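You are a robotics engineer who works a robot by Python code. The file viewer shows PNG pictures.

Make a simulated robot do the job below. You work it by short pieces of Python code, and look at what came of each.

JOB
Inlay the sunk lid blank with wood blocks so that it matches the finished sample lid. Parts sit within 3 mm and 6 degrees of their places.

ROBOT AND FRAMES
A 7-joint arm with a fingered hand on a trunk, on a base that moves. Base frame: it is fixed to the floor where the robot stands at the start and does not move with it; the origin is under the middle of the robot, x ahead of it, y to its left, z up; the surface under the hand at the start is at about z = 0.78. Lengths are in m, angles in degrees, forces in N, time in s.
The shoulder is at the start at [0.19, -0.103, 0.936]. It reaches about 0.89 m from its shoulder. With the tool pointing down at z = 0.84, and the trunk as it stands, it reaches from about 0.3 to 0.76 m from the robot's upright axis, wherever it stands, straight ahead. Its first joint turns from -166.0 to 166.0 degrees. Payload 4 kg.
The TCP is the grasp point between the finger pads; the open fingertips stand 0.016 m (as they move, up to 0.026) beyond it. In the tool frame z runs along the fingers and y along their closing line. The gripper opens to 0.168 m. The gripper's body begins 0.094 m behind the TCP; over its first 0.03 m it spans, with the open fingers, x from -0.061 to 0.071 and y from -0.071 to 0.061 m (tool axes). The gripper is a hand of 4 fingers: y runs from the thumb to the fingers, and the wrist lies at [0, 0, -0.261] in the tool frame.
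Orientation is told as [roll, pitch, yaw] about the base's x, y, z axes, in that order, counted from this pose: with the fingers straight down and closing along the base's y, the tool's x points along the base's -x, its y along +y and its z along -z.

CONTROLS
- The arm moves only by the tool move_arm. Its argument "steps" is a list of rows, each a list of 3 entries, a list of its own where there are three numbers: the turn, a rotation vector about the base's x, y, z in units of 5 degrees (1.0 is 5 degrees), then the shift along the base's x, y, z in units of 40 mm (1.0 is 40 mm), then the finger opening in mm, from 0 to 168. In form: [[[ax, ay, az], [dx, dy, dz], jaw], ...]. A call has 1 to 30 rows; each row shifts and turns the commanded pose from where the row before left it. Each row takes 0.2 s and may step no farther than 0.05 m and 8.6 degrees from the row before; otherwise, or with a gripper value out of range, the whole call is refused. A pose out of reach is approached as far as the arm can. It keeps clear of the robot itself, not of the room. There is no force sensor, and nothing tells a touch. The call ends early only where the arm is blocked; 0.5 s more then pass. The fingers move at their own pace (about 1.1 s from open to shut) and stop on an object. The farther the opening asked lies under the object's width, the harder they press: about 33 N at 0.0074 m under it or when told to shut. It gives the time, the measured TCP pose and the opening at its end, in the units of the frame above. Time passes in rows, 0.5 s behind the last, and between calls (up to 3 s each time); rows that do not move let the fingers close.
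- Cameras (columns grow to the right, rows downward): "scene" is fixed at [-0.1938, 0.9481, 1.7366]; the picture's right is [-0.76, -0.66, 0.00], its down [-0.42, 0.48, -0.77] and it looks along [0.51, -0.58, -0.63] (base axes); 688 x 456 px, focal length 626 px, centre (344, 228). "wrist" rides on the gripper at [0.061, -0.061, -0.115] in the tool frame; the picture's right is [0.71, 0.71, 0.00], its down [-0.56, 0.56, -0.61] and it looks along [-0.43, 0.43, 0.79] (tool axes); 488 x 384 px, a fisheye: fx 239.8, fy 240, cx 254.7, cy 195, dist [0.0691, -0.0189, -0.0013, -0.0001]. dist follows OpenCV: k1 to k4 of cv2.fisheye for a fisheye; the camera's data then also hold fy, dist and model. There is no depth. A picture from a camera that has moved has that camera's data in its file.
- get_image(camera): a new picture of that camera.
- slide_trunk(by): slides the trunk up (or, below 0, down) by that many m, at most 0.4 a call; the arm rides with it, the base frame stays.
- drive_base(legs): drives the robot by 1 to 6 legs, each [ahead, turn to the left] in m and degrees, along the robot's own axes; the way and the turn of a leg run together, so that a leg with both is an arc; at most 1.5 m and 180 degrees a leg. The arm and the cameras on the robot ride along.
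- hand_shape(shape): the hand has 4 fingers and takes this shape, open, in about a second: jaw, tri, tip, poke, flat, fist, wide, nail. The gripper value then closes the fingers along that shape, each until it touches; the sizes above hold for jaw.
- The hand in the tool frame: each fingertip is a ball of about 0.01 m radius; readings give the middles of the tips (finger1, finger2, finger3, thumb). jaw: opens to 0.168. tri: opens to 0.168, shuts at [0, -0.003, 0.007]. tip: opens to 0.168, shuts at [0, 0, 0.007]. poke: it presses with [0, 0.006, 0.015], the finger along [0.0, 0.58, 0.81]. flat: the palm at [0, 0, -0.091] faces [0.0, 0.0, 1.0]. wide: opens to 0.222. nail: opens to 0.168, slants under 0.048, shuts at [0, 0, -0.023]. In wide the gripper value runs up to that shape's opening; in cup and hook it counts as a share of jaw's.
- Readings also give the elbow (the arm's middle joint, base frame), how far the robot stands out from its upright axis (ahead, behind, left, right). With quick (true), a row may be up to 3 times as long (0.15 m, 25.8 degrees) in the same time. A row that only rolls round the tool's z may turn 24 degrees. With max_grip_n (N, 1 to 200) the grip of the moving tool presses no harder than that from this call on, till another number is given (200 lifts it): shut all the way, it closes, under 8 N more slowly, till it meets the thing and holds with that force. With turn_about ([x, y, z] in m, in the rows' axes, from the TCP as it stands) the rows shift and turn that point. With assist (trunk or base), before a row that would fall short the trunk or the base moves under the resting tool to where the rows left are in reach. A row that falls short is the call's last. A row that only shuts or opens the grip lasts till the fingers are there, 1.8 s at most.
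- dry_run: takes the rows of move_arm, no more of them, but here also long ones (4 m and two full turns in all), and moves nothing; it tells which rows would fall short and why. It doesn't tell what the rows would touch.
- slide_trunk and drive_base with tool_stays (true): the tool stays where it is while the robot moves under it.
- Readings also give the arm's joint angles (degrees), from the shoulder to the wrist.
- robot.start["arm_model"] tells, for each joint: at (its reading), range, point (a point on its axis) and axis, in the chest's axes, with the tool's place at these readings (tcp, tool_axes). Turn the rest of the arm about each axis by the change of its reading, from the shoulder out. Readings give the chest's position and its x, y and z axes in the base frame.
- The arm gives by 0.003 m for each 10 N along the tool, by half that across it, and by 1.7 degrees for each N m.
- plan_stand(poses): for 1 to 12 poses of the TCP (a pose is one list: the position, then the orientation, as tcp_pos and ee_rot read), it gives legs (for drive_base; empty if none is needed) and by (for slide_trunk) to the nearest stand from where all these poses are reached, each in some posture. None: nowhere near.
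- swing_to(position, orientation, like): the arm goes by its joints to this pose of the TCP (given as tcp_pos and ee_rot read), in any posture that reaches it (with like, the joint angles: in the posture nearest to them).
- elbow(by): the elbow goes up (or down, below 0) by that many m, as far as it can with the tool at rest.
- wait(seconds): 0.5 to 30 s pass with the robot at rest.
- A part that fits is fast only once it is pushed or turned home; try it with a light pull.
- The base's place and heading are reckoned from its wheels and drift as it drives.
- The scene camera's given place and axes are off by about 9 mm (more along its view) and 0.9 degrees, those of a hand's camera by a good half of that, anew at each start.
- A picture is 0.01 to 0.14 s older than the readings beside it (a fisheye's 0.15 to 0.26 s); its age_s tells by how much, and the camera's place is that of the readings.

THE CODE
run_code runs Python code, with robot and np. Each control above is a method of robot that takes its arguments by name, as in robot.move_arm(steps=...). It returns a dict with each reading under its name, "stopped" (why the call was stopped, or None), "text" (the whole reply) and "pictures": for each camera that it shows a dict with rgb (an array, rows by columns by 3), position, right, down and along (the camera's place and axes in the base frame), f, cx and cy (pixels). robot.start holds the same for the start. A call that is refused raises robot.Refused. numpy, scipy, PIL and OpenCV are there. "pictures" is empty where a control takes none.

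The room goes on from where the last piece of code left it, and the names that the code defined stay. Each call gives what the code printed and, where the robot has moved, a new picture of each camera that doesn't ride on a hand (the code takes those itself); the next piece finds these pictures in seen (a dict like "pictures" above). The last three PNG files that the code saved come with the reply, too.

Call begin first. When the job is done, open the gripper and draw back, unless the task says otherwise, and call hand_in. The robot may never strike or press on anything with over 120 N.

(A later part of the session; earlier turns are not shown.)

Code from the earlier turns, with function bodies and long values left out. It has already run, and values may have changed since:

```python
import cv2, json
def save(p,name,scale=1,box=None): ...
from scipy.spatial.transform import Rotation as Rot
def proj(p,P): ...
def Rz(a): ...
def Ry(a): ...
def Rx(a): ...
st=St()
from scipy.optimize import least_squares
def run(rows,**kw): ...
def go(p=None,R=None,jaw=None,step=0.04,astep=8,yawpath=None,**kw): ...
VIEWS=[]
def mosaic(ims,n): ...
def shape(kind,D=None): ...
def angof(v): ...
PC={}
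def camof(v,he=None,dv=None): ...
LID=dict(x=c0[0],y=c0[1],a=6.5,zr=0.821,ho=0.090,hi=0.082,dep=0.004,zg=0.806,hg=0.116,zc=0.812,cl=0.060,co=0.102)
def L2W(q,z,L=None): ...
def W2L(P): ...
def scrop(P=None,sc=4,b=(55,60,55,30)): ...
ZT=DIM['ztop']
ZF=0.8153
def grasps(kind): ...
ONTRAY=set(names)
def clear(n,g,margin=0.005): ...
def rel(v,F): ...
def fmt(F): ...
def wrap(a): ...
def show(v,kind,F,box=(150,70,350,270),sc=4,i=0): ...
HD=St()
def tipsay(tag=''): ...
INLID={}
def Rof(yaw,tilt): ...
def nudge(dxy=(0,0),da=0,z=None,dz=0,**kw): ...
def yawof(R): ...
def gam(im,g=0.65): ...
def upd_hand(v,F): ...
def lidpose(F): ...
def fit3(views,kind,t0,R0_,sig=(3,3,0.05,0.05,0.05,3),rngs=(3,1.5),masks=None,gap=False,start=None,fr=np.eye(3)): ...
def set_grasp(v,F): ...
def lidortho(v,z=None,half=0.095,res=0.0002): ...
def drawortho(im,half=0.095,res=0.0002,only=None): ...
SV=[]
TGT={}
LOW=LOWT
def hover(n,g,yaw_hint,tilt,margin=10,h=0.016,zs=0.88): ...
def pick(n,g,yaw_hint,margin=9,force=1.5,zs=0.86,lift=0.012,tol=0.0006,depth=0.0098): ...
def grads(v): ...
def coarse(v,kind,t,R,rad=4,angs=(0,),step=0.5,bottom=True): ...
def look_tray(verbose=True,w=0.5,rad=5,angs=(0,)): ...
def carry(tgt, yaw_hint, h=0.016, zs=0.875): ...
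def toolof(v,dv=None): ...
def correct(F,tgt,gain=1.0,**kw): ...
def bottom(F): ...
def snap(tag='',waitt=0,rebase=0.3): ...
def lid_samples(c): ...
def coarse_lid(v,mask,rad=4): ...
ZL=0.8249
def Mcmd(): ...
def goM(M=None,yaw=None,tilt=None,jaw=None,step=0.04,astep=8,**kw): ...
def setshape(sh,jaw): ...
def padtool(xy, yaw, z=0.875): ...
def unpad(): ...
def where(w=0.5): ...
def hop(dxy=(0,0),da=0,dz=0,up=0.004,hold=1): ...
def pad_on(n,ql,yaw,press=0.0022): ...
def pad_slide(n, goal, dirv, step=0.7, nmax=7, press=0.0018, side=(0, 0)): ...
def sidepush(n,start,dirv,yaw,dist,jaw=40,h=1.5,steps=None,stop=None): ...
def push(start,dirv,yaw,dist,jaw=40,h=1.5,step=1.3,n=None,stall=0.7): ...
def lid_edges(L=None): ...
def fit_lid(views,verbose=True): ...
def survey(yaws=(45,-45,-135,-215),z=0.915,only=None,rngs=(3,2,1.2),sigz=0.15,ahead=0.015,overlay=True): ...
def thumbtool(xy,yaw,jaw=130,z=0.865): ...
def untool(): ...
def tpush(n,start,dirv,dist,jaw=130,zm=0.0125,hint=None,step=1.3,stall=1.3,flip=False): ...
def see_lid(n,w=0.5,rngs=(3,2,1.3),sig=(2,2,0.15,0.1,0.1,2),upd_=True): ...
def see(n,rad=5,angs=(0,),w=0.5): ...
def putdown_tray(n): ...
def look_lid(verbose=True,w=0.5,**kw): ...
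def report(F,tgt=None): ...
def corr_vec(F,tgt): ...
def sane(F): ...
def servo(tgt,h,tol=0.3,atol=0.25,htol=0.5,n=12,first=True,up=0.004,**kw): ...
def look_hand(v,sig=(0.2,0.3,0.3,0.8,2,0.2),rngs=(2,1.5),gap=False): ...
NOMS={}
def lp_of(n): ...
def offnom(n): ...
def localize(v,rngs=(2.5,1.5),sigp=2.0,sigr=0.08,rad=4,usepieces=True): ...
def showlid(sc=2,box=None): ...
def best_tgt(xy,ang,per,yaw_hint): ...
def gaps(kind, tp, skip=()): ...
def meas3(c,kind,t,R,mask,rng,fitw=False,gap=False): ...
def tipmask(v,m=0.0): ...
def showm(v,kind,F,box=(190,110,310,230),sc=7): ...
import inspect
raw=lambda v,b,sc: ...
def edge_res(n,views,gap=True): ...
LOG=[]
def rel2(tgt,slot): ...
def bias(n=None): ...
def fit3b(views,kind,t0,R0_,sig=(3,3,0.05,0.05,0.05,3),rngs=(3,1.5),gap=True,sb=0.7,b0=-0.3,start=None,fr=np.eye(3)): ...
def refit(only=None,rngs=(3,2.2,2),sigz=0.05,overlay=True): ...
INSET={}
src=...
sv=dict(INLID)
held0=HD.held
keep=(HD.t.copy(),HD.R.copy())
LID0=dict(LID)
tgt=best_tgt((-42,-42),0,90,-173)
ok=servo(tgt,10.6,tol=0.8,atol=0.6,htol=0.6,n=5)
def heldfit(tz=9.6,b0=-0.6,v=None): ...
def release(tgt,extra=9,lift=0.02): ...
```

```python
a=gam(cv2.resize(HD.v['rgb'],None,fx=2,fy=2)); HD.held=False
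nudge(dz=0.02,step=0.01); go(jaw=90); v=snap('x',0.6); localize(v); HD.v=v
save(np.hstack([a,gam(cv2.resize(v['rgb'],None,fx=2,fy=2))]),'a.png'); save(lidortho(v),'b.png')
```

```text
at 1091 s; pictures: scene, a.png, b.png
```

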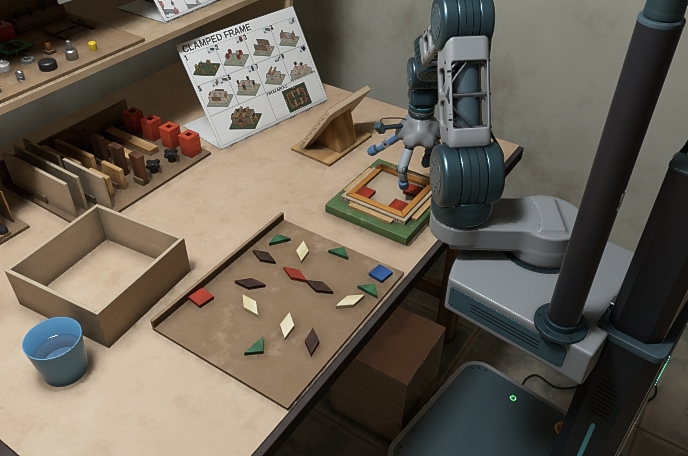

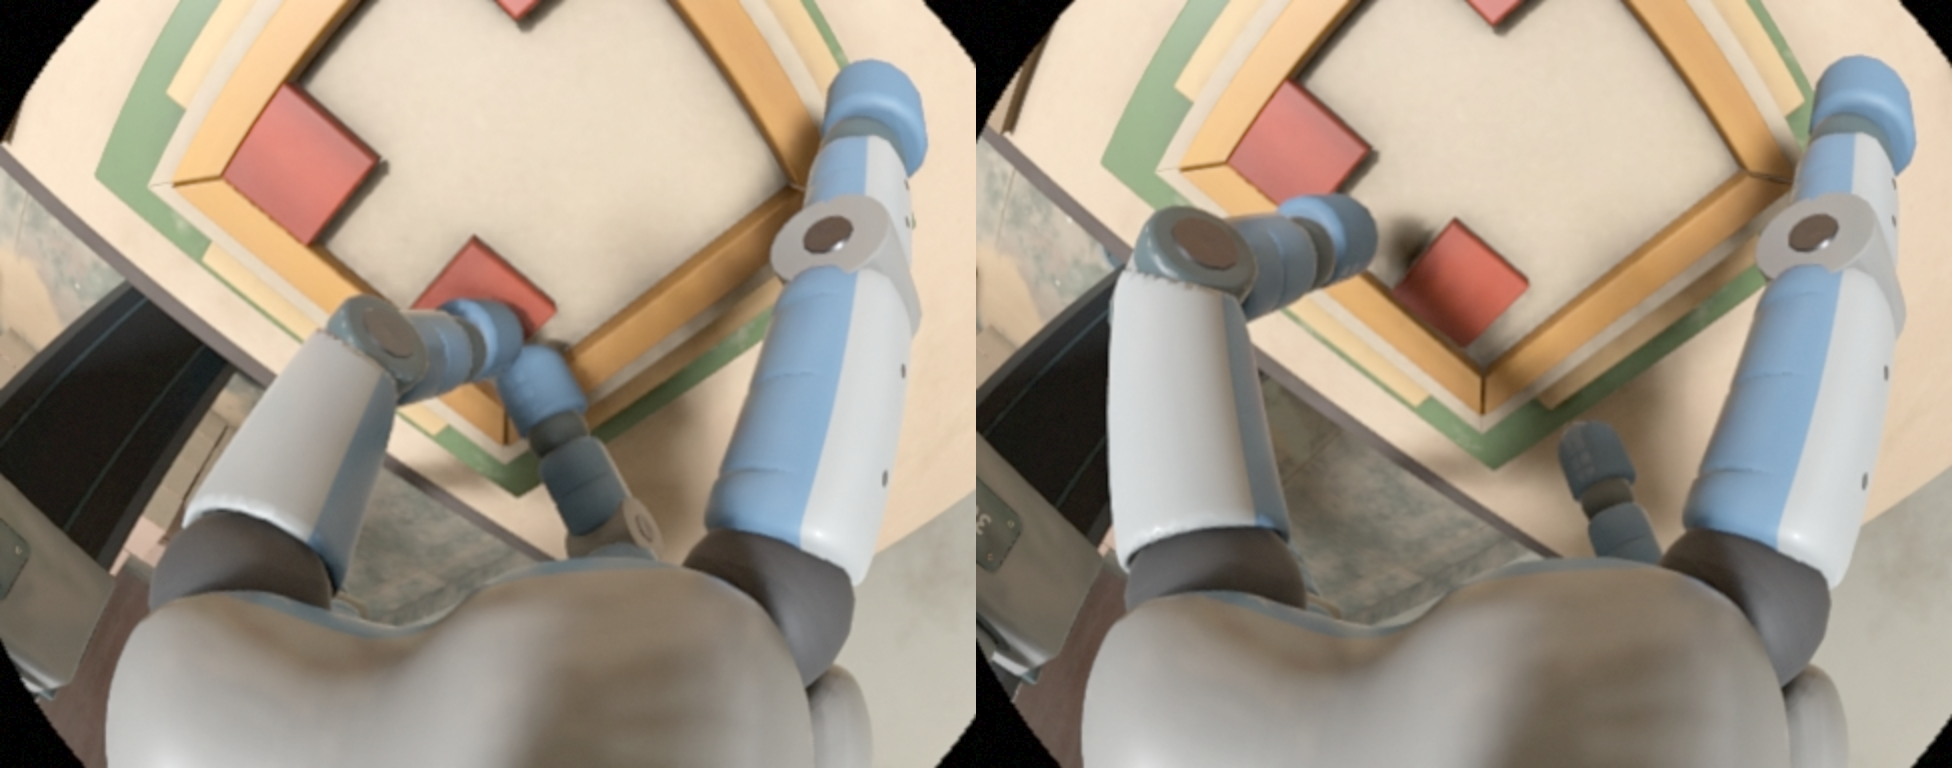

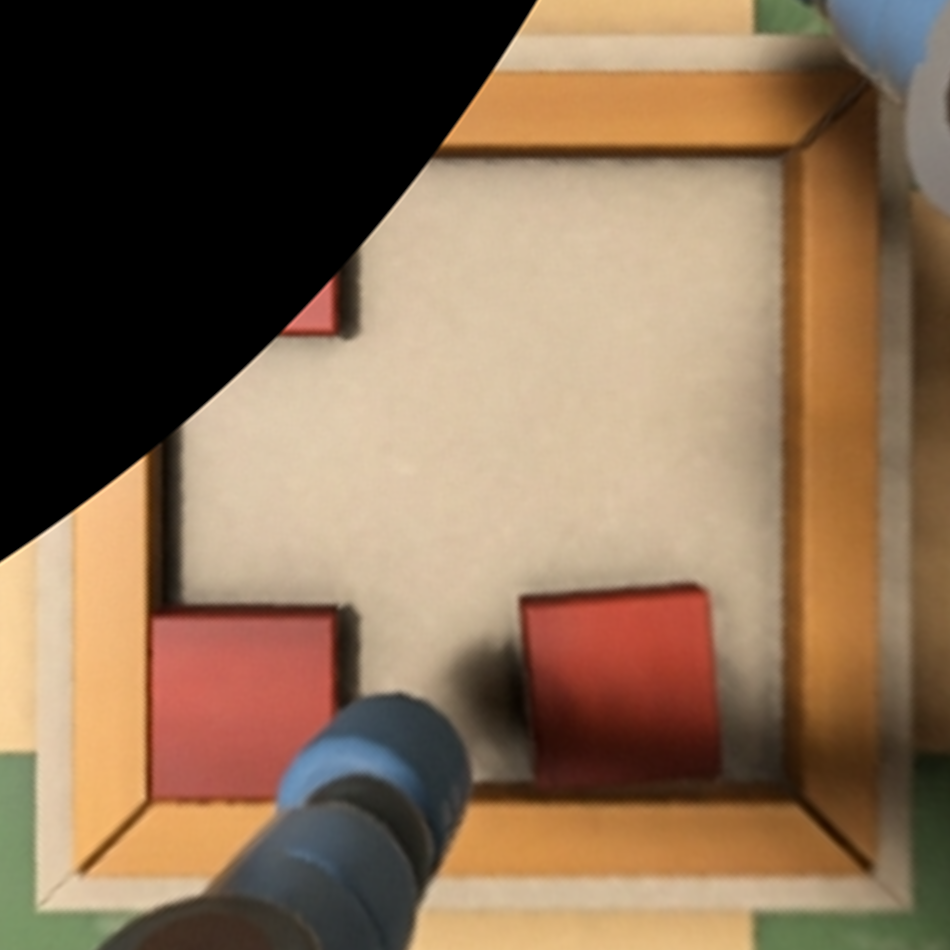

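```python
for v in VIEWS[-45:]:
    if v['tag'].startswith(('pick','lift','place')):
        t=np.array(v['tips'])*1000; print(v['tag'],v['rot'],np.round((v['tcp']-v['cmd'][0])*1000,1),round(v['tcp'][2],4),np.round(t[1],1),np.round(t[3],1),round(v['w']*1000,1))
```

```text
pick_q3 [-0.1  0.   6.1] [-0.3  0.2  0.4] 0.8223 [ 0.  33.3  7. ] [  0.3 -32.4   6.9] 44.7
pick_q3 [-0.1  0.   6.1] [ 0.8 -0.4  0.1] 0.8084 [ 0.  33.3  7. ] [  0.3 -32.4   6.9] 44.7
pick_q3 [ 0.3 -0.2  6.3] [-0.2  0.9  0.2] 0.8053 [ 0.1 27.9  7.3] [  0.1 -24.3   5.9] 34.8
lift [0.  0.  6.1] [ 0.7 -0.4 -0.3] 0.8166 [ 0.1 27.9  7.3] [  0.1 -24.3   5.9] 34.8
place_q3 [-0.3  0.1  6.8] [ 0.2 -0.2  0.2] 0.8506 [ 0.1 27.9  7.3] [  0.1 -24.3   5.9] 34.7
place_q3 [-0.3  0.1  6.8] [-0.4  0.3  0.2] 0.8447 [ 0.1 27.9  7.3] [  0.1 -24.3   5.9] 34.7
place_q3 [-0.2  0.1  6.8] [-0.4  0.5  0.3] 0.8447 [ 0.1 27.9  7.3] [  0.1 -24.3   5.9] 34.8
place_q3 [-0.3  0.1  6.8] [-0.4  0.5  0.3] 0.8447 [ 0.1 27.9  7.3] [  0.1 -24.3   5.9] 34.8
place_q3 [-0.2  0.1  6.8] [-0.8  1.4  0.3] 0.8446 [ 0.1 27.9  7.3] [  0.1 -24.3   5.9] 34.8
place_q3 [-0.2  0.1  6.8] [-0.8  1.  -0.1] 0.8441 [ 0.1 27.9  7.3] [  0.1 -24.3   5.9] 34.8
place_q3 [-0.2  0.1  6.8] [-0.5  1.2  0. ] 0.8441 [ 0.1 27.9  7.3] [  0.1 -24.3   5.9] 34.8
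place_q3 [-0.2  0.1  6.8] [-0.4  0.3  0.8] 0.8448 [ 0.1 27.9  7.3] [  0.1 -24.3   5.9] 35.0
place_q3 [-0.2  0.2  6.8] [-0.6  0.3  0.9] 0.8449 [ 0.1 27.9  7.3] [  0.1 -24.3   5.9] 35.0
pick_q4 [-0.1 -0.1  8.5] [-0.9  0.7  0.8] 0.8229 [ 0.3 32.9  6.7] [  0.3 -33.2   6. ] 45.9
pick_q4 [-0.1 -0.1  8.5] [-0.5  0.7  1. ] 0.8097 [ 0.3 32.9  6.7] [  0.3 -33.2   6. ] 45.9
pick_q4 [-0.1 -0.1  8.5] [-0.5  0.7 -0.1] 0.8086 [ 0.3 32.9  6.7] [  0.3 -33.2   6. ] 45.9
pick_q4 [ 0.  -0.2  8.8] [-0.4 -0.4  1.8] 0.8075 [ 0.  27.4  6.1] [  0.4 -24.4   6. ] 36.3
lift [-0.1 -0.1  8.6] [ 0.2 -0.4 -0.2] 0.8175 [ 0.  27.4  6.1] [  0.4 -24.4   6. ] 36.0
place_q4 [  -0.2    0.1 -172.4] [-0.1 -0.6  0.2] 0.8506 [-0.3  8.9  7.6] [ 0.5 -6.5  7. ] 0.0
at 1091 s; pictures: none, as the robot has not moved
```

```python
v=HD.v; F=fit3b(v,'sq',np.r_[L2W(np.array([-42.6,-29.4])/1000,0)[0,:2],ZL],Rz(LID['a']+3.7),sig=(2,2,0.05,0.2,0.2,2),rngs=(3,2.2,2)); print(lidpose(F),F['res'])
INLID['q4']=['sq',F['pose'].copy()]; TGT['q4']='Q2'; HD.moving='q4'
goM(Mcmd(),jaw=6)
push((-21,-5.5),(-9,-24.5),-128.3,25.5,jaw=6,h=0.5,stall=1.3)
go(jaw=90); INLID['q4'][1]=np.r_[L2W(np.array([-46.4,-46.3])/1000,0)[0,:2],LID['a']]
def see_lid(n,w=0.5,rngs=(3,2.2,2),upd_=True):
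    v=snap('see_'+n,w,rebase=0); HD.moving=n; localize(v); HD.moving=None; k,po=INLID[n]
    F=fit3b(v,k,np.r_[po[:2],ZL],Rz(po[2]),sig=(2,2,0.05,0.1,0.1,2),rngs=rngs); HD.v,HD.F,HD.kind=v,F,k
    p,R=toolof(v); HD.M=p+R@st.m
    if upd_: INLID[n][1]=F['pose'].copy(); INSET[n]=F['b']
    print(n,np.round(lidpose(F),2),'sd',np.round(F['sd'][[0,1,5]],2),'n',F['n'],'b %.2f res %.2f'%(F['b'],F['res']),'| M',np.round(W2L(HD.M)[0]*1000,1),'z %.1f'%((HD.M[2]-ZL)*1000),'loc',len(v['lob']))
    return F
F=see_lid('q4'); save(showlid(),'a.png')
```

```text
[-42.9327 -29.7776   4.4364] 0.11797560007024888
push (cmd,act,h,rot) [(21.6, 20.8, 0.9, [0.0, 0.0]), (22.9, 22.1, 0.8, [0.0, 0.0]), (24.2, 23.5, 0.9, [0.0, 0.0]), (25.5, 24.7, 1.0, [0.0, 0.0])]
q4 [-46.49 -46.13   0.6 ] sd [0.08 0.12 0.38] n 32 b -0.31 res 0.15 | M [-28.1 -25.8] z 20.5 loc 20
at 1106 s; pictures: scene, a.png
```

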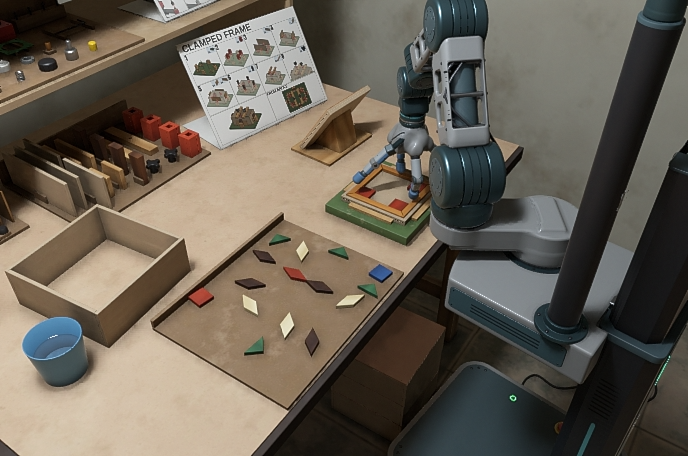

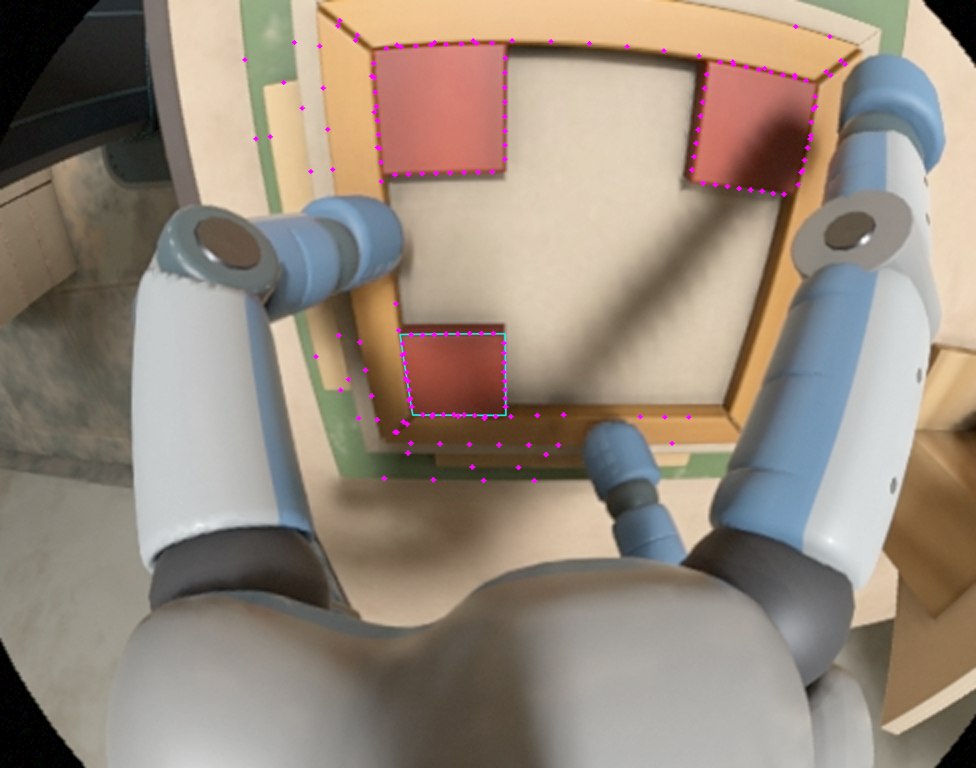

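```python
goM(Mcmd(),jaw=6); HD.moving='q4'
push((-24.5,-24.7),(-1,-1),-128.3,8.7,jaw=6,h=0.5,stall=1.2); HD.moving=None
survey()
for n in sorted(ONTRAY): print(n,np.round(PC[n][1],4))
save(scrop(seen['scene'] if 'scene' in seen else None,(140,200,420,420),4),'b.png') if False else None
```

```text
push (cmd,act,h,rot) [(4.8, 3.4, 0.7, [0.0, 0.0]), (6.1, 5.3, 0.7, [0.0, 0.0]), (7.4, 5.9, 1.0, [0.0, 0.0]), (8.7, 6.1, 1.1, [0.0, 0.0])]
lid offset [-0.57  0.04 -0.18] sd [0.06 0.06 0.04] n 274
s4 [  0.38 -72.94   0.13] b -0.01 sd [0.17 0.04 0.06] n 110 res 0.20 off [ 0.38 -0.07  0.13  0.38]
s1 [  -0.51   73.27 -180.  ] b -0.16 sd [0.14 0.04 0.05] n 110 res 0.14 off [-0.51  0.4   0.    0.65]
s2 [73.24  0.46 89.96] b -0.16 sd [0.04 0.14 0.06] n 112 res 0.16 off [ 0.37  0.46 -0.04  0.59]
s3 [-73.    -0.12 -90.  ] b -0.20 sd [0.04 0.14 0.06] n 112 res 0.21 off [-0.13 -0.12  0.    0.18]
q1 [46.69 46.64  0.05] b -0.65 sd [0.04 0.04 0.19] n 128 res 0.15 off [0.82 0.77 0.05 1.12]
q3 [-46.54  46.56 -89.92] b -0.66 sd [0.05 0.04 0.19] n 128 res 0.18 off [-0.67  0.69  0.08  0.96]
q4 [-46.56 -46.48   0.11] b -0.49 sd [0.05 0.05 0.21] n 128 res 0.23 off [-0.69 -0.61  0.11  0.92]
c1 [  0.5676   0.2049 129.0594]
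c2 [   0.3854    0.2521 -111.1191]
c3 [  0.5326   0.3959 163.6841]
c4 [  0.4363   0.3862 126.2144]
d1 [   0.621     0.273  -174.7667]
d2 [   0.5764    0.3513 -151.6495]
d3 [   0.4623    0.2625 -169.0878]
d4 [  0.3713   0.3834 130.0414]
q2 [  0.6272   0.4474 -91.9351]
tA [   0.6384    0.209  -118.5561]
tB [   0.5012    0.1507 -167.7721]
tC [   0.3758    0.199  -177.6671]
tD [   0.4411    0.4636 -266.6921]
xb [  0.3897   0.1449 -91.2041]
xr [   0.5283    0.269  -177.3735]
at 1132 s; pictures: scene, s.png
```

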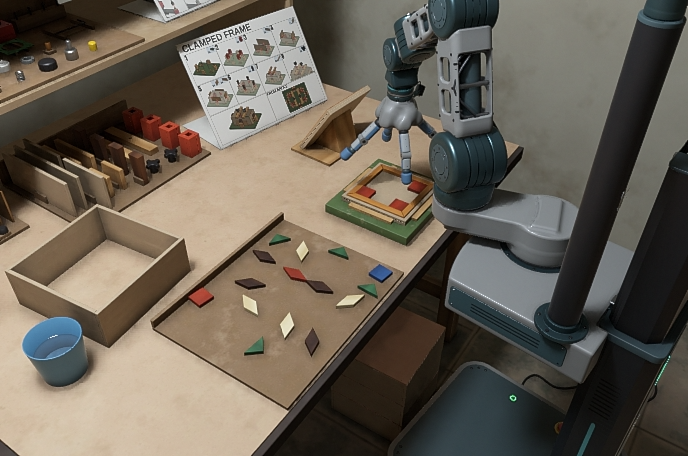

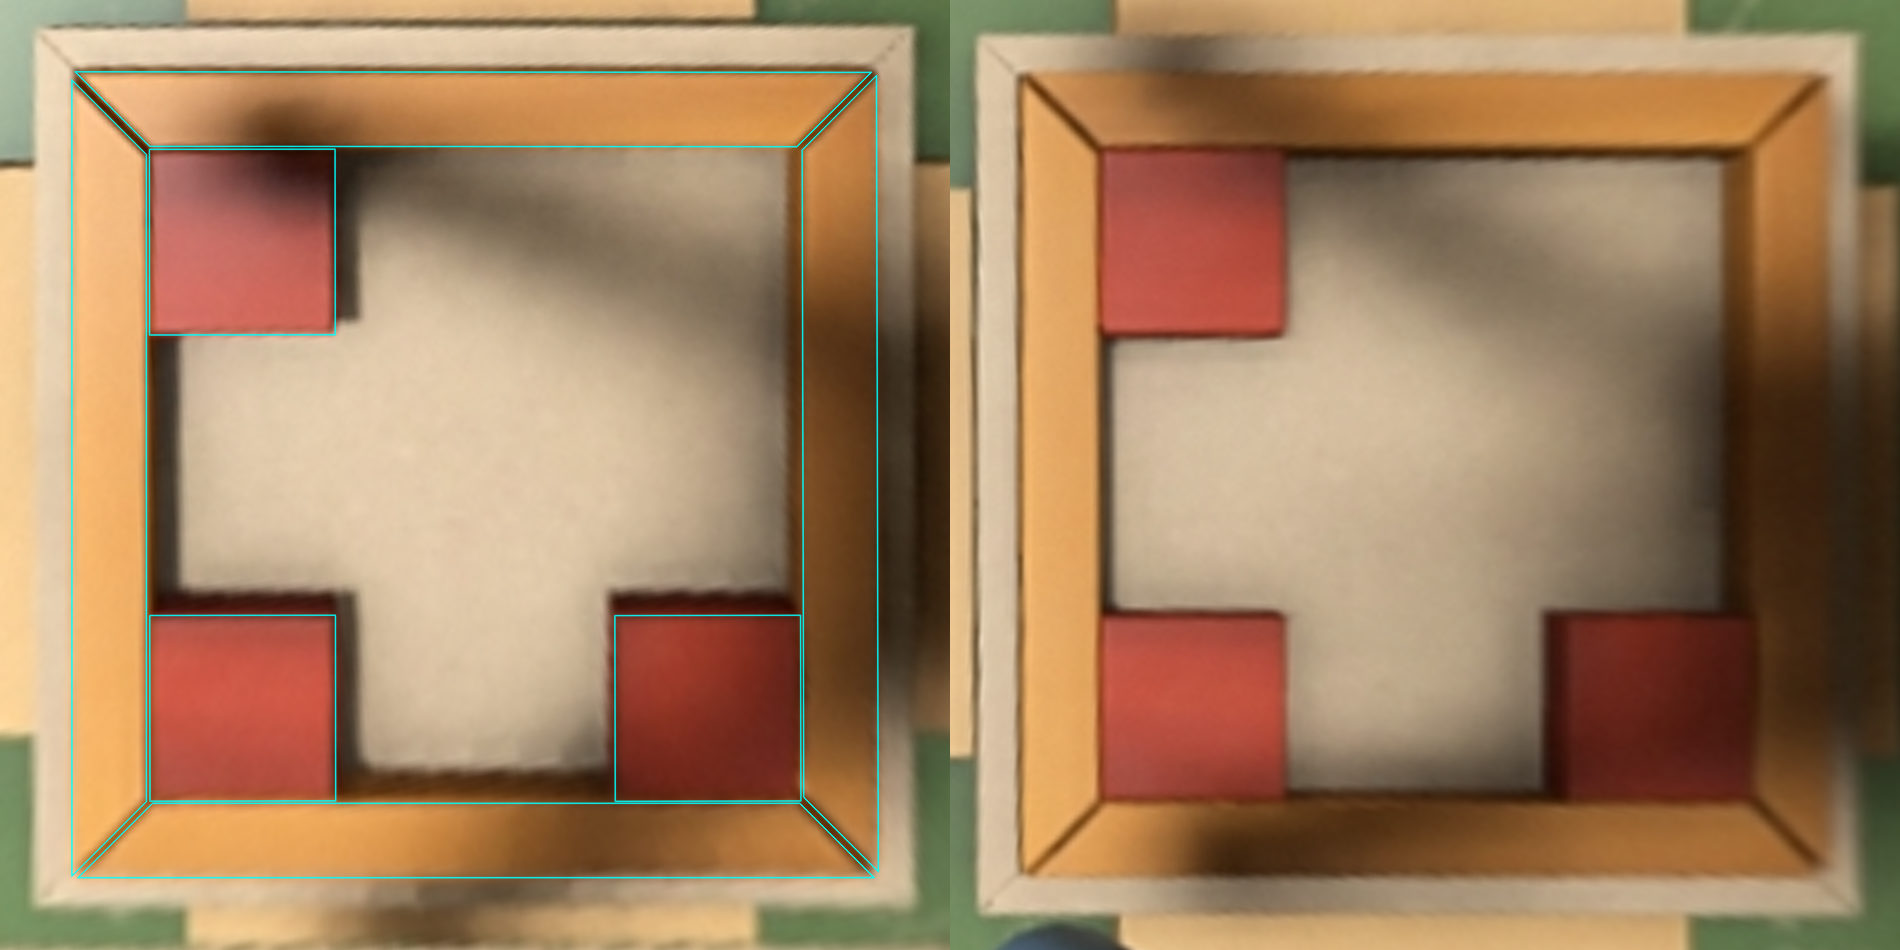

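```python
for n in ['tA','tB','tC','tD']:
    for g in grasps('tr'):
        c,sd=clear(n,g); print(n,g[1],'yaw %.0f'%wrap(PC[n][1][2]+g[1]-90),[(float(a),b) for a,b in c],sd)
for n in ['d1','d2','d3','d4','c1','c2','c3','c4']:
    for g in grasps('di')[:2]:
        c,sd=clear(n,g); print(n,g[1],'yaw %.0f'%wrap(PC[n][1][2]+g[1]-90),[(float(a),b) for a,b in c],sd)
print(shape('tr')*1000,shape('di')*1000); print({k:np.round(v,2) for k,v in NOMS.items()} if not isinstance(list(NOMS.values())[0],(tuple,list)) else NOMS)
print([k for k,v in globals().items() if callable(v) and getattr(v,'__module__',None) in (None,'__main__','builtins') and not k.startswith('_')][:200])
```

```text
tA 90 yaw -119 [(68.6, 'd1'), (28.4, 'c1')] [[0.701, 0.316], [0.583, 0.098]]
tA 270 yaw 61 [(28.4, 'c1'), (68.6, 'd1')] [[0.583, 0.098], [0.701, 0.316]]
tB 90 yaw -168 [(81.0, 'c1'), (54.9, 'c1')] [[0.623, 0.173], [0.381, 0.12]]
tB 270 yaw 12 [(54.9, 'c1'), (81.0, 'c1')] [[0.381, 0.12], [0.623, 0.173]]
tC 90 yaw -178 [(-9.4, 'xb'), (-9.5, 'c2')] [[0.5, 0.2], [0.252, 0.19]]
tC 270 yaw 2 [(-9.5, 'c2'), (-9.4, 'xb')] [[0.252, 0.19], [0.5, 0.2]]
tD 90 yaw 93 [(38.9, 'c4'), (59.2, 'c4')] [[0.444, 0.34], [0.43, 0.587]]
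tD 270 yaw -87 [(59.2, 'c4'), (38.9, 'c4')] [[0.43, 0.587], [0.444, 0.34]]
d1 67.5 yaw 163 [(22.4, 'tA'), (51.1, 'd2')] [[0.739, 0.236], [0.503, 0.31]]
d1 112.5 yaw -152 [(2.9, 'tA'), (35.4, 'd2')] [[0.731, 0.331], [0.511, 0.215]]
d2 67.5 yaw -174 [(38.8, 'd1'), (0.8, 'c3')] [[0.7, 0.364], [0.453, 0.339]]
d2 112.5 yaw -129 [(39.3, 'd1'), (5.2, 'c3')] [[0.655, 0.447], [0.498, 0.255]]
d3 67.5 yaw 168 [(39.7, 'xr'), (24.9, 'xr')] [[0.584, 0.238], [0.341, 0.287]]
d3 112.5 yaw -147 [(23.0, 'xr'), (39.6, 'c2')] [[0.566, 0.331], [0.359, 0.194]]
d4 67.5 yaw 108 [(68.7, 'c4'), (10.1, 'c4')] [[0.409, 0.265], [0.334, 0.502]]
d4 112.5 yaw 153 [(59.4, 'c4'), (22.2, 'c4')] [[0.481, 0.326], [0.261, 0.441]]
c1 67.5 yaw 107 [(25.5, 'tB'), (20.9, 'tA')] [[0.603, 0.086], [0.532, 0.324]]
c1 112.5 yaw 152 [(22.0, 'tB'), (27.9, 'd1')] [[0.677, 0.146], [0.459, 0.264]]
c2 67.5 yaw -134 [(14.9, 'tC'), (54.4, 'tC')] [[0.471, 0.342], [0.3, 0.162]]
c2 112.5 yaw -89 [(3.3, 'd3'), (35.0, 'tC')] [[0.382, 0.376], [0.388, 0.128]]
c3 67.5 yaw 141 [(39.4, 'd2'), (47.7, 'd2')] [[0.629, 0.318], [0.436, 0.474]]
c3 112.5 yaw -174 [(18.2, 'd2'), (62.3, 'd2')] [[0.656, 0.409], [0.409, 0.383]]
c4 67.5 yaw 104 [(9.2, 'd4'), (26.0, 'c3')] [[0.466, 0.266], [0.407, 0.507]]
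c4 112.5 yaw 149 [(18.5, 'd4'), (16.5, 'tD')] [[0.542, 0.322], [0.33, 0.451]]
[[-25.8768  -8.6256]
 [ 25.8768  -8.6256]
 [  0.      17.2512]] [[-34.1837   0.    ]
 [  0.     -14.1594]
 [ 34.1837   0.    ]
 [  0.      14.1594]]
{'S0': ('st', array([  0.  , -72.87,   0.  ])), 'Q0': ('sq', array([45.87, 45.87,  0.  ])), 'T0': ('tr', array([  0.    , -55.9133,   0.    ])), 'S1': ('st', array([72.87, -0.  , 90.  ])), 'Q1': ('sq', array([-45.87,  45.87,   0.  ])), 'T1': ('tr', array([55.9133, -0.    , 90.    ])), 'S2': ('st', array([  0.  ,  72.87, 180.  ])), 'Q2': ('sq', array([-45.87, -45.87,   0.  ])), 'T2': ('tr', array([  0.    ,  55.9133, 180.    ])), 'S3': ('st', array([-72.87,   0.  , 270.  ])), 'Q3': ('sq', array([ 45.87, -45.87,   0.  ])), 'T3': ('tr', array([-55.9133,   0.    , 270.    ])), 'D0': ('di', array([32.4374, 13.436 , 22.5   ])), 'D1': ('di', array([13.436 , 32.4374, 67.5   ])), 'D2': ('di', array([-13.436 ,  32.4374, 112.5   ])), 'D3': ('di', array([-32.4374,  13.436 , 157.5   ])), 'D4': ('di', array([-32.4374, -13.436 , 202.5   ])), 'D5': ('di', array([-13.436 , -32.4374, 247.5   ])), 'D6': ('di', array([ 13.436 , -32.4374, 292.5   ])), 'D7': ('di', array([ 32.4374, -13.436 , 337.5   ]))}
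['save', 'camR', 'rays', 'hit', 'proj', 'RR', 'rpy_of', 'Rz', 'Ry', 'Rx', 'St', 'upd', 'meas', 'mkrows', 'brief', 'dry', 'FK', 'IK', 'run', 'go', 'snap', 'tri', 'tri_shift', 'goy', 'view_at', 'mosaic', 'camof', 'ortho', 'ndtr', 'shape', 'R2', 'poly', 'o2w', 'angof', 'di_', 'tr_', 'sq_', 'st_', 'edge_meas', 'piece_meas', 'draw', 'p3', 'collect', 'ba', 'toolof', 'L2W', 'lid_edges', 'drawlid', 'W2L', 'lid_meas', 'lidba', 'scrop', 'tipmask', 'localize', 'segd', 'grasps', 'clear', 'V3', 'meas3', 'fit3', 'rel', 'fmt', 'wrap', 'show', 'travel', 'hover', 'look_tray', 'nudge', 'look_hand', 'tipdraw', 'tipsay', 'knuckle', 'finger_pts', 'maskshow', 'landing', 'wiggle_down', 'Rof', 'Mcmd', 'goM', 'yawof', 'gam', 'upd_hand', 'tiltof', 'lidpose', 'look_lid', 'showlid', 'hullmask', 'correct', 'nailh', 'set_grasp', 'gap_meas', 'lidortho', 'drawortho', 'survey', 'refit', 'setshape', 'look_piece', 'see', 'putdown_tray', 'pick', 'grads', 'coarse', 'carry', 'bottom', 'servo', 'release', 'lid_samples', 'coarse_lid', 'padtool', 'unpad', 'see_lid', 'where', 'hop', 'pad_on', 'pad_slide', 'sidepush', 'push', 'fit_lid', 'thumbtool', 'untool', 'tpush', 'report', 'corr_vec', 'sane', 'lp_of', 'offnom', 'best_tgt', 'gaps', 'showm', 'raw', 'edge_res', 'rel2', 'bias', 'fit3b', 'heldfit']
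at 1132 s; pictures: none, as the robot has not moved
```

```python
def goS(M,yaw=None,step=0.028,astep=7):
    M0=Mcmd(); M=np.array(M,float); yaw=st.yaw if yaw is None else yaw
    n=int(max(2,np.ceil(1.5*np.linalg.norm(M-M0)/step),np.ceil(1.5*abs(yaw-st.yaw)/astep))); rows=[]; p,R=st.p,st.R
    for i in range(1,n+1):
        s=i/n; s=s*s*(3-2*s); R1=Rof(st.yaw+(yaw-st.yaw)*s,0); p1=M0+(M-M0)*s-R1@st.m
        rows.append([list(map(float,Rot.from_matrix(R1@R.T).as_rotvec(degrees=True)/5)),list(map(float,(p1-p)/0.04)),float(st.jaw)]); p,R=p1,R1
    st.p,st.R,st.yaw=p,R,float(yaw); return run(rows)
def holding(): return st.r['gripper_width']>HD.g[2]-0.009
def carry(tgt,yaw_hint,h=0.016,zs=0.858):
    ay=wrap(angof((Rof(0,0)@HD.R0)[:2,0])); yaw=tgt[2]+LID['a']-ay; yaw=yaw_hint+wrap(yaw-yaw_hint)
    q=L2W(np.array(tgt[:2])/1000,0)[0,:2]-(Rof(yaw,0)@HD.t0)[:2]; M=Mcmd()
    for nm,Mi,y,s in (('up',[M[0],M[1],zs],None,0.012),('over',[q[0],q[1],zs],yaw,0.025),('down',[q[0],q[1],ZF+LOW+h],None,0.008)):
        goS(Mi,y,step=s)
        if not holding(): print('LOST in',nm); return False
    print('yaw %.1f'%yaw,st.r['joint angles'],st.r['gripper_width']); return True
def creep(n=2,w=2):
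    for i in range(n):
        v=snap('creep',w); p,R=toolof(v); F=fit3(v,HD.kind,p+R@HD.t0,R@HD.R0,sig=(0.1,0.1,2,2,3,0.3),rngs=(2,1.5),fr=Rz(yawof(R))); print('  creep',np.round(F['x'],2),'n',F['n'],'res %.2f w %.1f'%(F['res'],st.r['gripper_width']*1000))
goM(Mcmd(),jaw=35)
ok=pick('tD',grasps('tr')[1],-87,margin=9,zs=0.88)
if ok: creep()
```

```text
tray dx [-0.19 -0.15  0.13  0.   -0.   -1.2 ] sd [0.2  0.18 0.42 0.05 0.05 0.36] n 24 res 0.18 | err [0.04 0.14] -1.09 depth -6.54 cmd -6.80
tray dx [-0.24  0.27 -0.05 -0.   -0.    0.09] sd [0.21 0.2  0.41 0.05 0.05 0.33] n 24 res 0.18 | err [-0.2  -0.61] 0.0 depth 6.53 cmd 6.55
tray dx [-0.39 -0.01  0.02 -0.   -0.    0.02] sd [0.21 0.2  0.41 0.05 0.05 0.33] n 24 res 0.24 | err [-0.26 -0.6 ] -0.07 depth 6.57 cmd 6.55
tray dx [-0.43  0.53  0.04  0.   -0.    0.12] sd [0.21 0.19 0.4  0.05 0.05 0.31] n 24 res 0.20 | err [-0.14  0.74] 0.03 depth 6.70 cmd 6.61
tray dx [-0.53  0.39  0.39 -0.   -0.    0.12] sd [0.21 0.19 0.41 0.05 0.05 0.32] n 24 res 0.17 | err [-0.21  0.12] 0.03 depth 7.22 cmd 6.74
tray dx [-1.1   0.72  0.23  0.   -0.   -0.07] sd [0.21 0.19 0.41 0.05 0.05 0.32] n 24 res 0.16 | err [-0.58  0.62] -0.17 depth 9.60 cmd 9.55
closed w 37.0 f2 [ 0.9 27.2  6.3] th [ -0.3 -26.6   6.2] side [119.7   0.1  -9.4] z 0.8058 0.8052
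in hand [0.63 3.78 9.48]
lifted dx [-0.06  0.4   0.19  0.46 -1.34  0.01] sd [0.18 0.22 0.27 0.78 1.06 0.2 ] n 6 res 0.44
lifted w 0.0 f2 [0.5 9.2 7.2] th [-0.1 -6.8  6.8] side [123.6  -0.3 -12.6] z 0.8169 0.8171
CHECK
at 1151 s; pictures: scene, a.png
```

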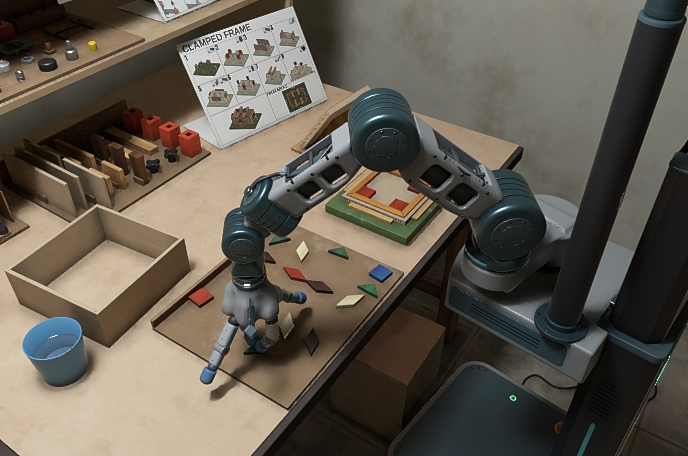

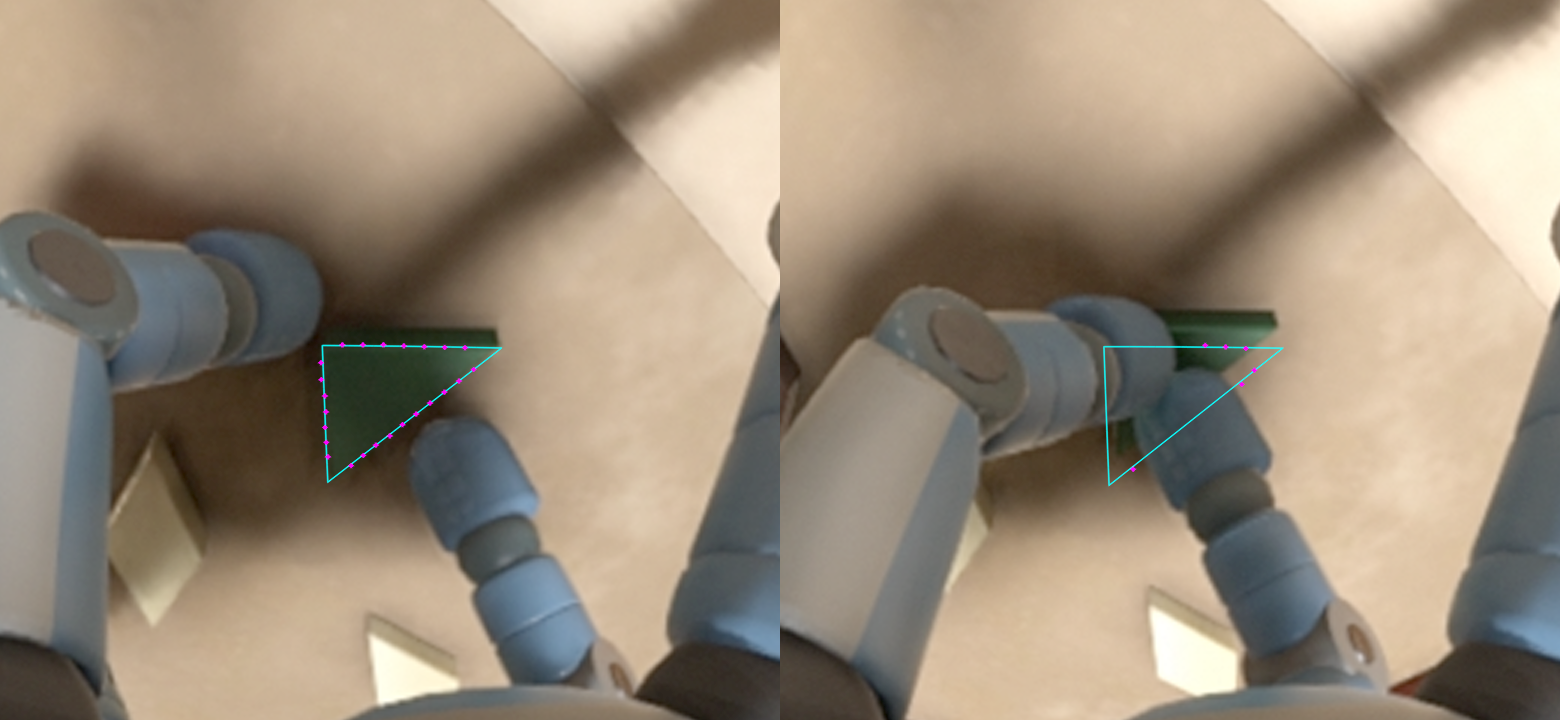

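```python
def pick(n,g,yaw_hint,margin=9,force=1.5,zs=0.86,lift=0.012,tol=0.0006,depth=0.0098,skip=False):
    hover(n,g,yaw_hint,0,margin,zs=zs); e,ea=look_tray(); PC[n][1]=HD.F['pose'].copy(); nudge(e,ea)
    nudge(z=ZT-0.0065+LOW,step=0.007)
    for i in range(4):
        e,ea=look_tray()
        if np.linalg.norm(e)<tol and abs(ea)<0.5: break
        if i<3: hop(e*0.7,ea*0.8,up=0.003)
    nudge(z=ZT-depth+LOW); 
    go(jaw=0,max_grip_n=force); ws=[st.r['gripper_width']*1000]; zs_=[st.r['tcp_pos'][2]]
    for i in range(9):
        if ws[-1]<g[2]*1000-1.6 or (i>1 and ws[-1]<g[2]*1000+0.5 and abs(ws[-1]-ws[-3])<0.4): break
        d=0.0003; st.p=st.p+[0,0,d]; run([[[0,0,0],[0,0,d/0.04],0.],[[0,0,0],[0,0,0],0.],[[0,0,0],[0,0,0],0.]]); ws.append(st.r['gripper_width']*1000); zs_.append(st.r['tcp_pos'][2])
    print('w',np.round(ws,1),'z',zs_)
    e,ea=look_tray(w=1); tipsay('closed'); set_grasp(HD.v,HD.F); print('in hand',np.round(HD.t0*1000,2)); PC[n][1]=HD.F['pose'].copy()
    bx=(150,70,370,270); ims=[show(HD.v,HD.kind,HD.F,bx,3)]; w0=st.r['gripper_width']
    nudge(dz=0.003,step=0.00075); nudge(dz=lift-0.003,step=0.003); v=snap('lift',1.5); F=look_hand(v); print('lifted',fmt(F)); tipsay('lifted'); ims.append(show(v,HD.kind,F,bx,3))
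    save(gam(mosaic(ims,2)),'a.png'); HD.v,HD.F=v,F
    ok=abs(st.r['gripper_width']-w0)<0.002 and F['res']<0.3 and F['n']>=6 and abs(F['x'][2])<0.6
    if ok: ONTRAY.discard(n); upd_hand(v,F)
    print('OK' if ok else 'CHECK'); return ok
HD.held=False; nudge(dz=0.01); go(jaw=35)
ok=pick('tD',grasps('tr')[1],-87,margin=9,zs=0.83)
if ok: creep()
```

```text
tray dx [ 0.65  0.14  0.23  0.   -0.   -0.28] sd [0.19 0.18 0.42 0.05 0.05 0.38] n 24 res 0.16 | err [0.85 0.08] -0.37 depth -6.18 cmd -6.65
tray dx [ 0.19  0.43  0.41  0.   -0.   -0.08] sd [0.2  0.19 0.4  0.05 0.05 0.31] n 24 res 0.17 | err [ 0.04 -0.31] -0.05 depth 6.73 cmd 6.40
w [19.] z [0.8072]
tray dx [-0.31  0.8   0.09  0.   -0.    0.35] sd [0.21 0.23 0.43 0.05 0.05 0.39] n 17 res 0.19 | err [-0.22 -0.2 ] 0.38 depth 9.05 cmd 9.31
closed w 23.2 f2 [ 0.  20.5  7.6] th [ -0.5 -21.5   6.3] side [121.4   0.5  -9.9] z 0.8066 0.8054
in hand [-0.17  4.1  10.04]
lifted dx [-0.01  0.1   0.02  0.21 -2.16  0.1 ] sd [0.14 0.14 0.24 0.75 0.62 0.19] n 16 res 0.37
lifted w 22.9 f2 [ 0.  20.5  7.6] th [ -0.5 -21.5   6.3] side [121.4   0.5  -9.9] z 0.8172 0.8174
CHECK
at 1163 s; pictures: scene, a.png
```

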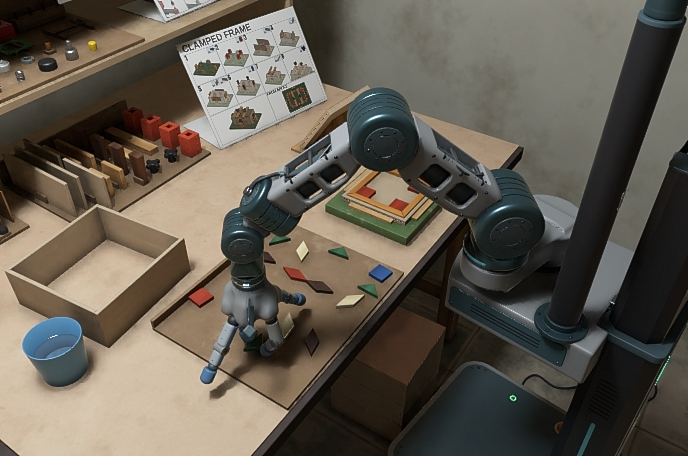

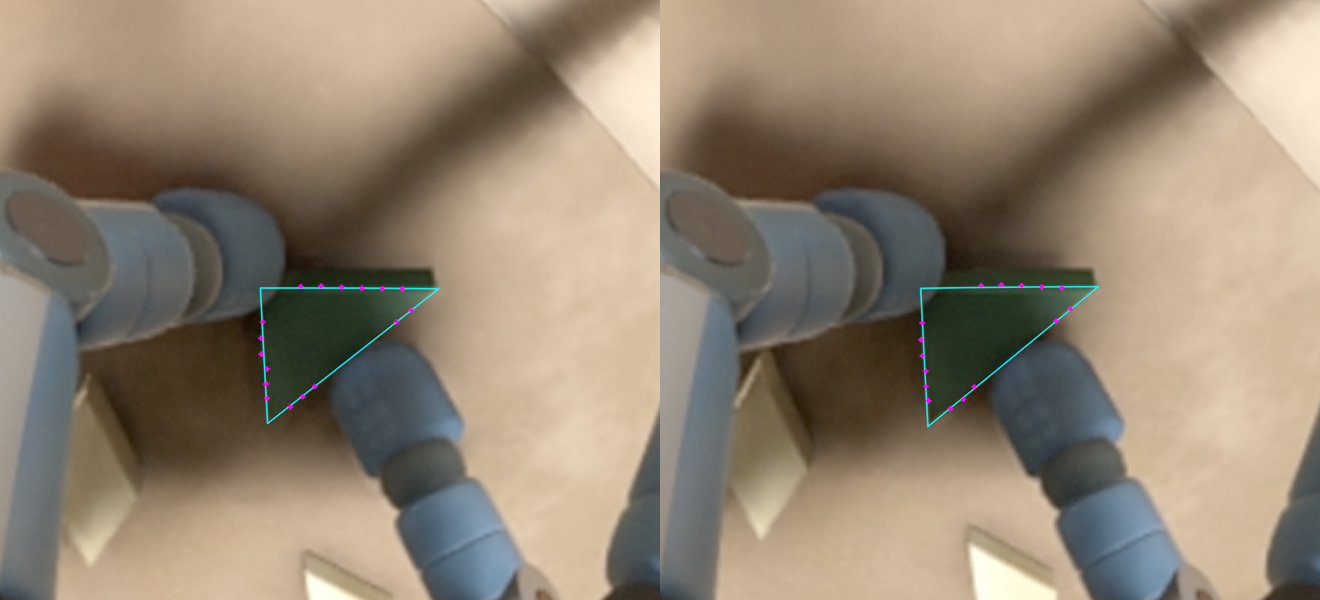

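```python
ONTRAY.discard('tD'); upd_hand(HD.v,HD.F); creep(2,2.5)
if holding():
    tgt=best_tgt((53.5,0,),90,360,-83); print(tgt,gaps('tr',tgt))
    if carry(tgt,-83):
        ok=servo(tgt,10.6,tol=0.6,atol=0.6,htol=0.6,n=5); print(ok); HF=heldfit(tz=HD.t0[2]*1000)
        save(np.hstack([showlid()[:,100:868],cv2.resize(showm(HD.v,HD.kind,HF[1],(200,115,305,220),8),(768,768))]),'a.png')
```

```text
creep [-0.    0.01  0.13  1.   -1.98  0.19] n 16 res 0.35 w 22.9
  creep [-0.    0.02  0.05  0.84 -1.8   0.22] n 16 res 0.44 w 22.9
[53.5  0.  90. ] {'s2': 3.65, 'q1': 2.21}
yaw -83.9 [-36.2, 64.1, 31.9, 107.4, 0.0, 40.9, -33.8] 0.0229
  err [ 1.36 -0.89 -0.01] nail 15.8 bot 15.3 tilt [-0.5  1.3] | loc n37 r0.21 [ 1.  -0.6 -0.3] | fit [ 0.1  0.4  0.1 -1.4 -0.6  0.2] n16 r0.30 w 22.9
  err [ 0.47 -0.2   0.  ] nail 10.5 bot 10.1 tilt [-0.3  1.4] | loc n33 r0.20 [ 1.5 -0.6 -0.3] | fit [ 0.2  0.3  0.1 -1.5 -0.4  0.2] n18 r0.29 w 23.4
True
  held False t [-0.6   4.38 10.03] [53.91 -0.4  90.98] res 0.12 b -0.29 17
  held True t [-0.5   4.44 10.03] [53.97 -0.3  90.72] res 0.18 b -0.49 16
at 1180 s; pictures: scene, a.png
```

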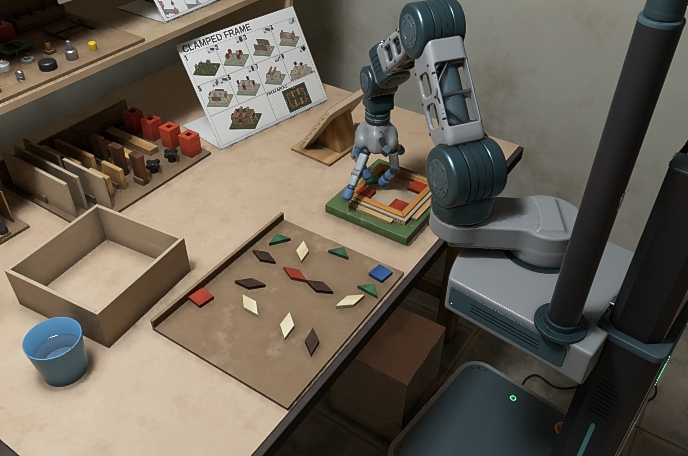

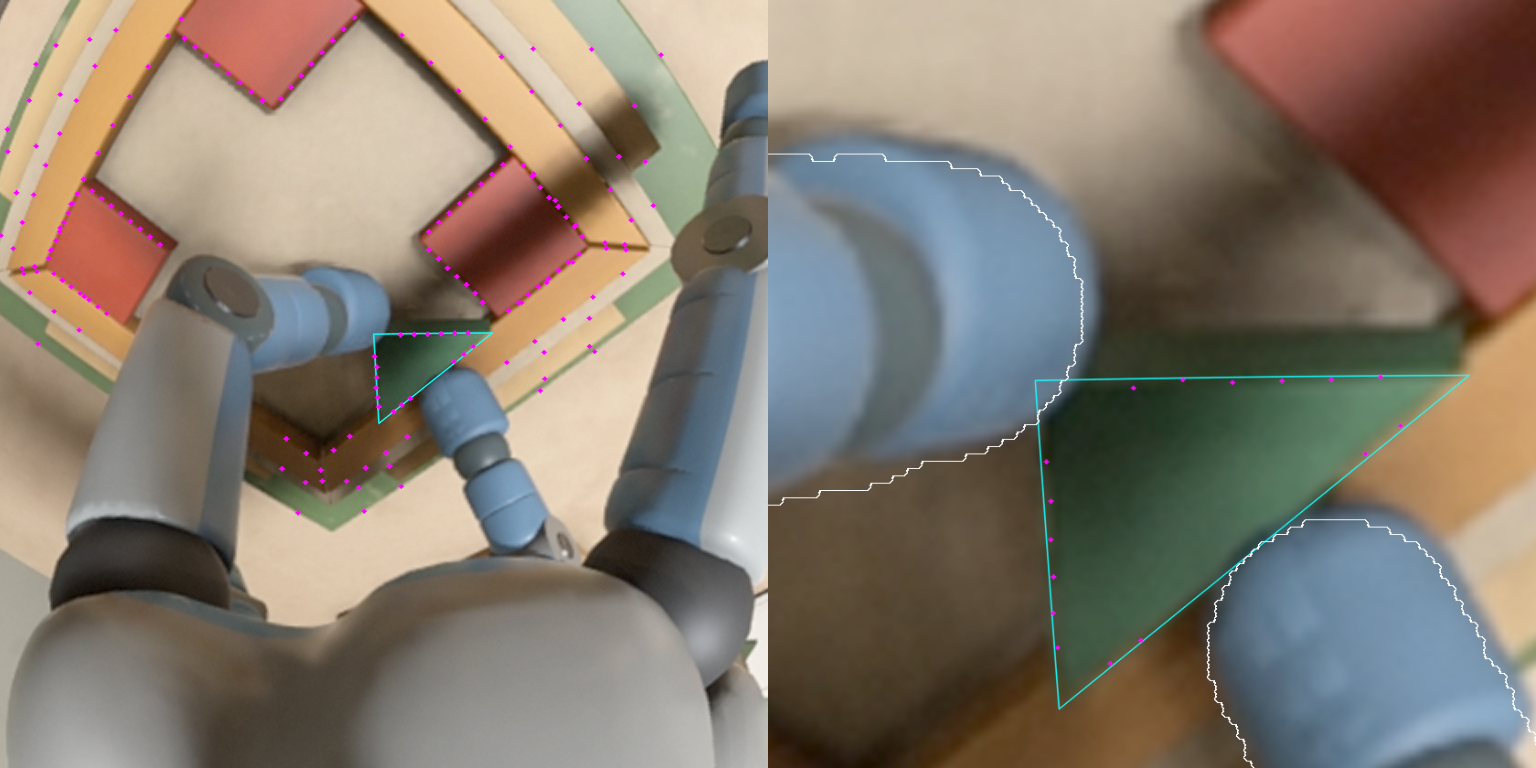

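```python
HD.F=HF[1]; rel2(tgt,'T1'); bias()
```

```text
dropped [53.21 -0.09 90.19] b -0.75 res 0.06 n 16 [ 1.5 -0.5 -0.4]
placed [53.2   1.31 89.93] b 0.04 res 0.06 n 18
q1 land-held (lid) [-0.06 -1.15] 0.36 tool xy [ 0.06 -1.15] t [-0.15  1.67 10.99]
q3 land-held (lid) [ 1.4  -1.73] -0.36 tool xy [-1.38 -1.74] t [0.23 1.17 9.66]
tD land-held (lid) [-0.77  1.61] -0.79 tool xy [ 1.61 -0.78] t [-0.4   4.44  9.93]
at 1185 s; pictures: scene, a.png
```

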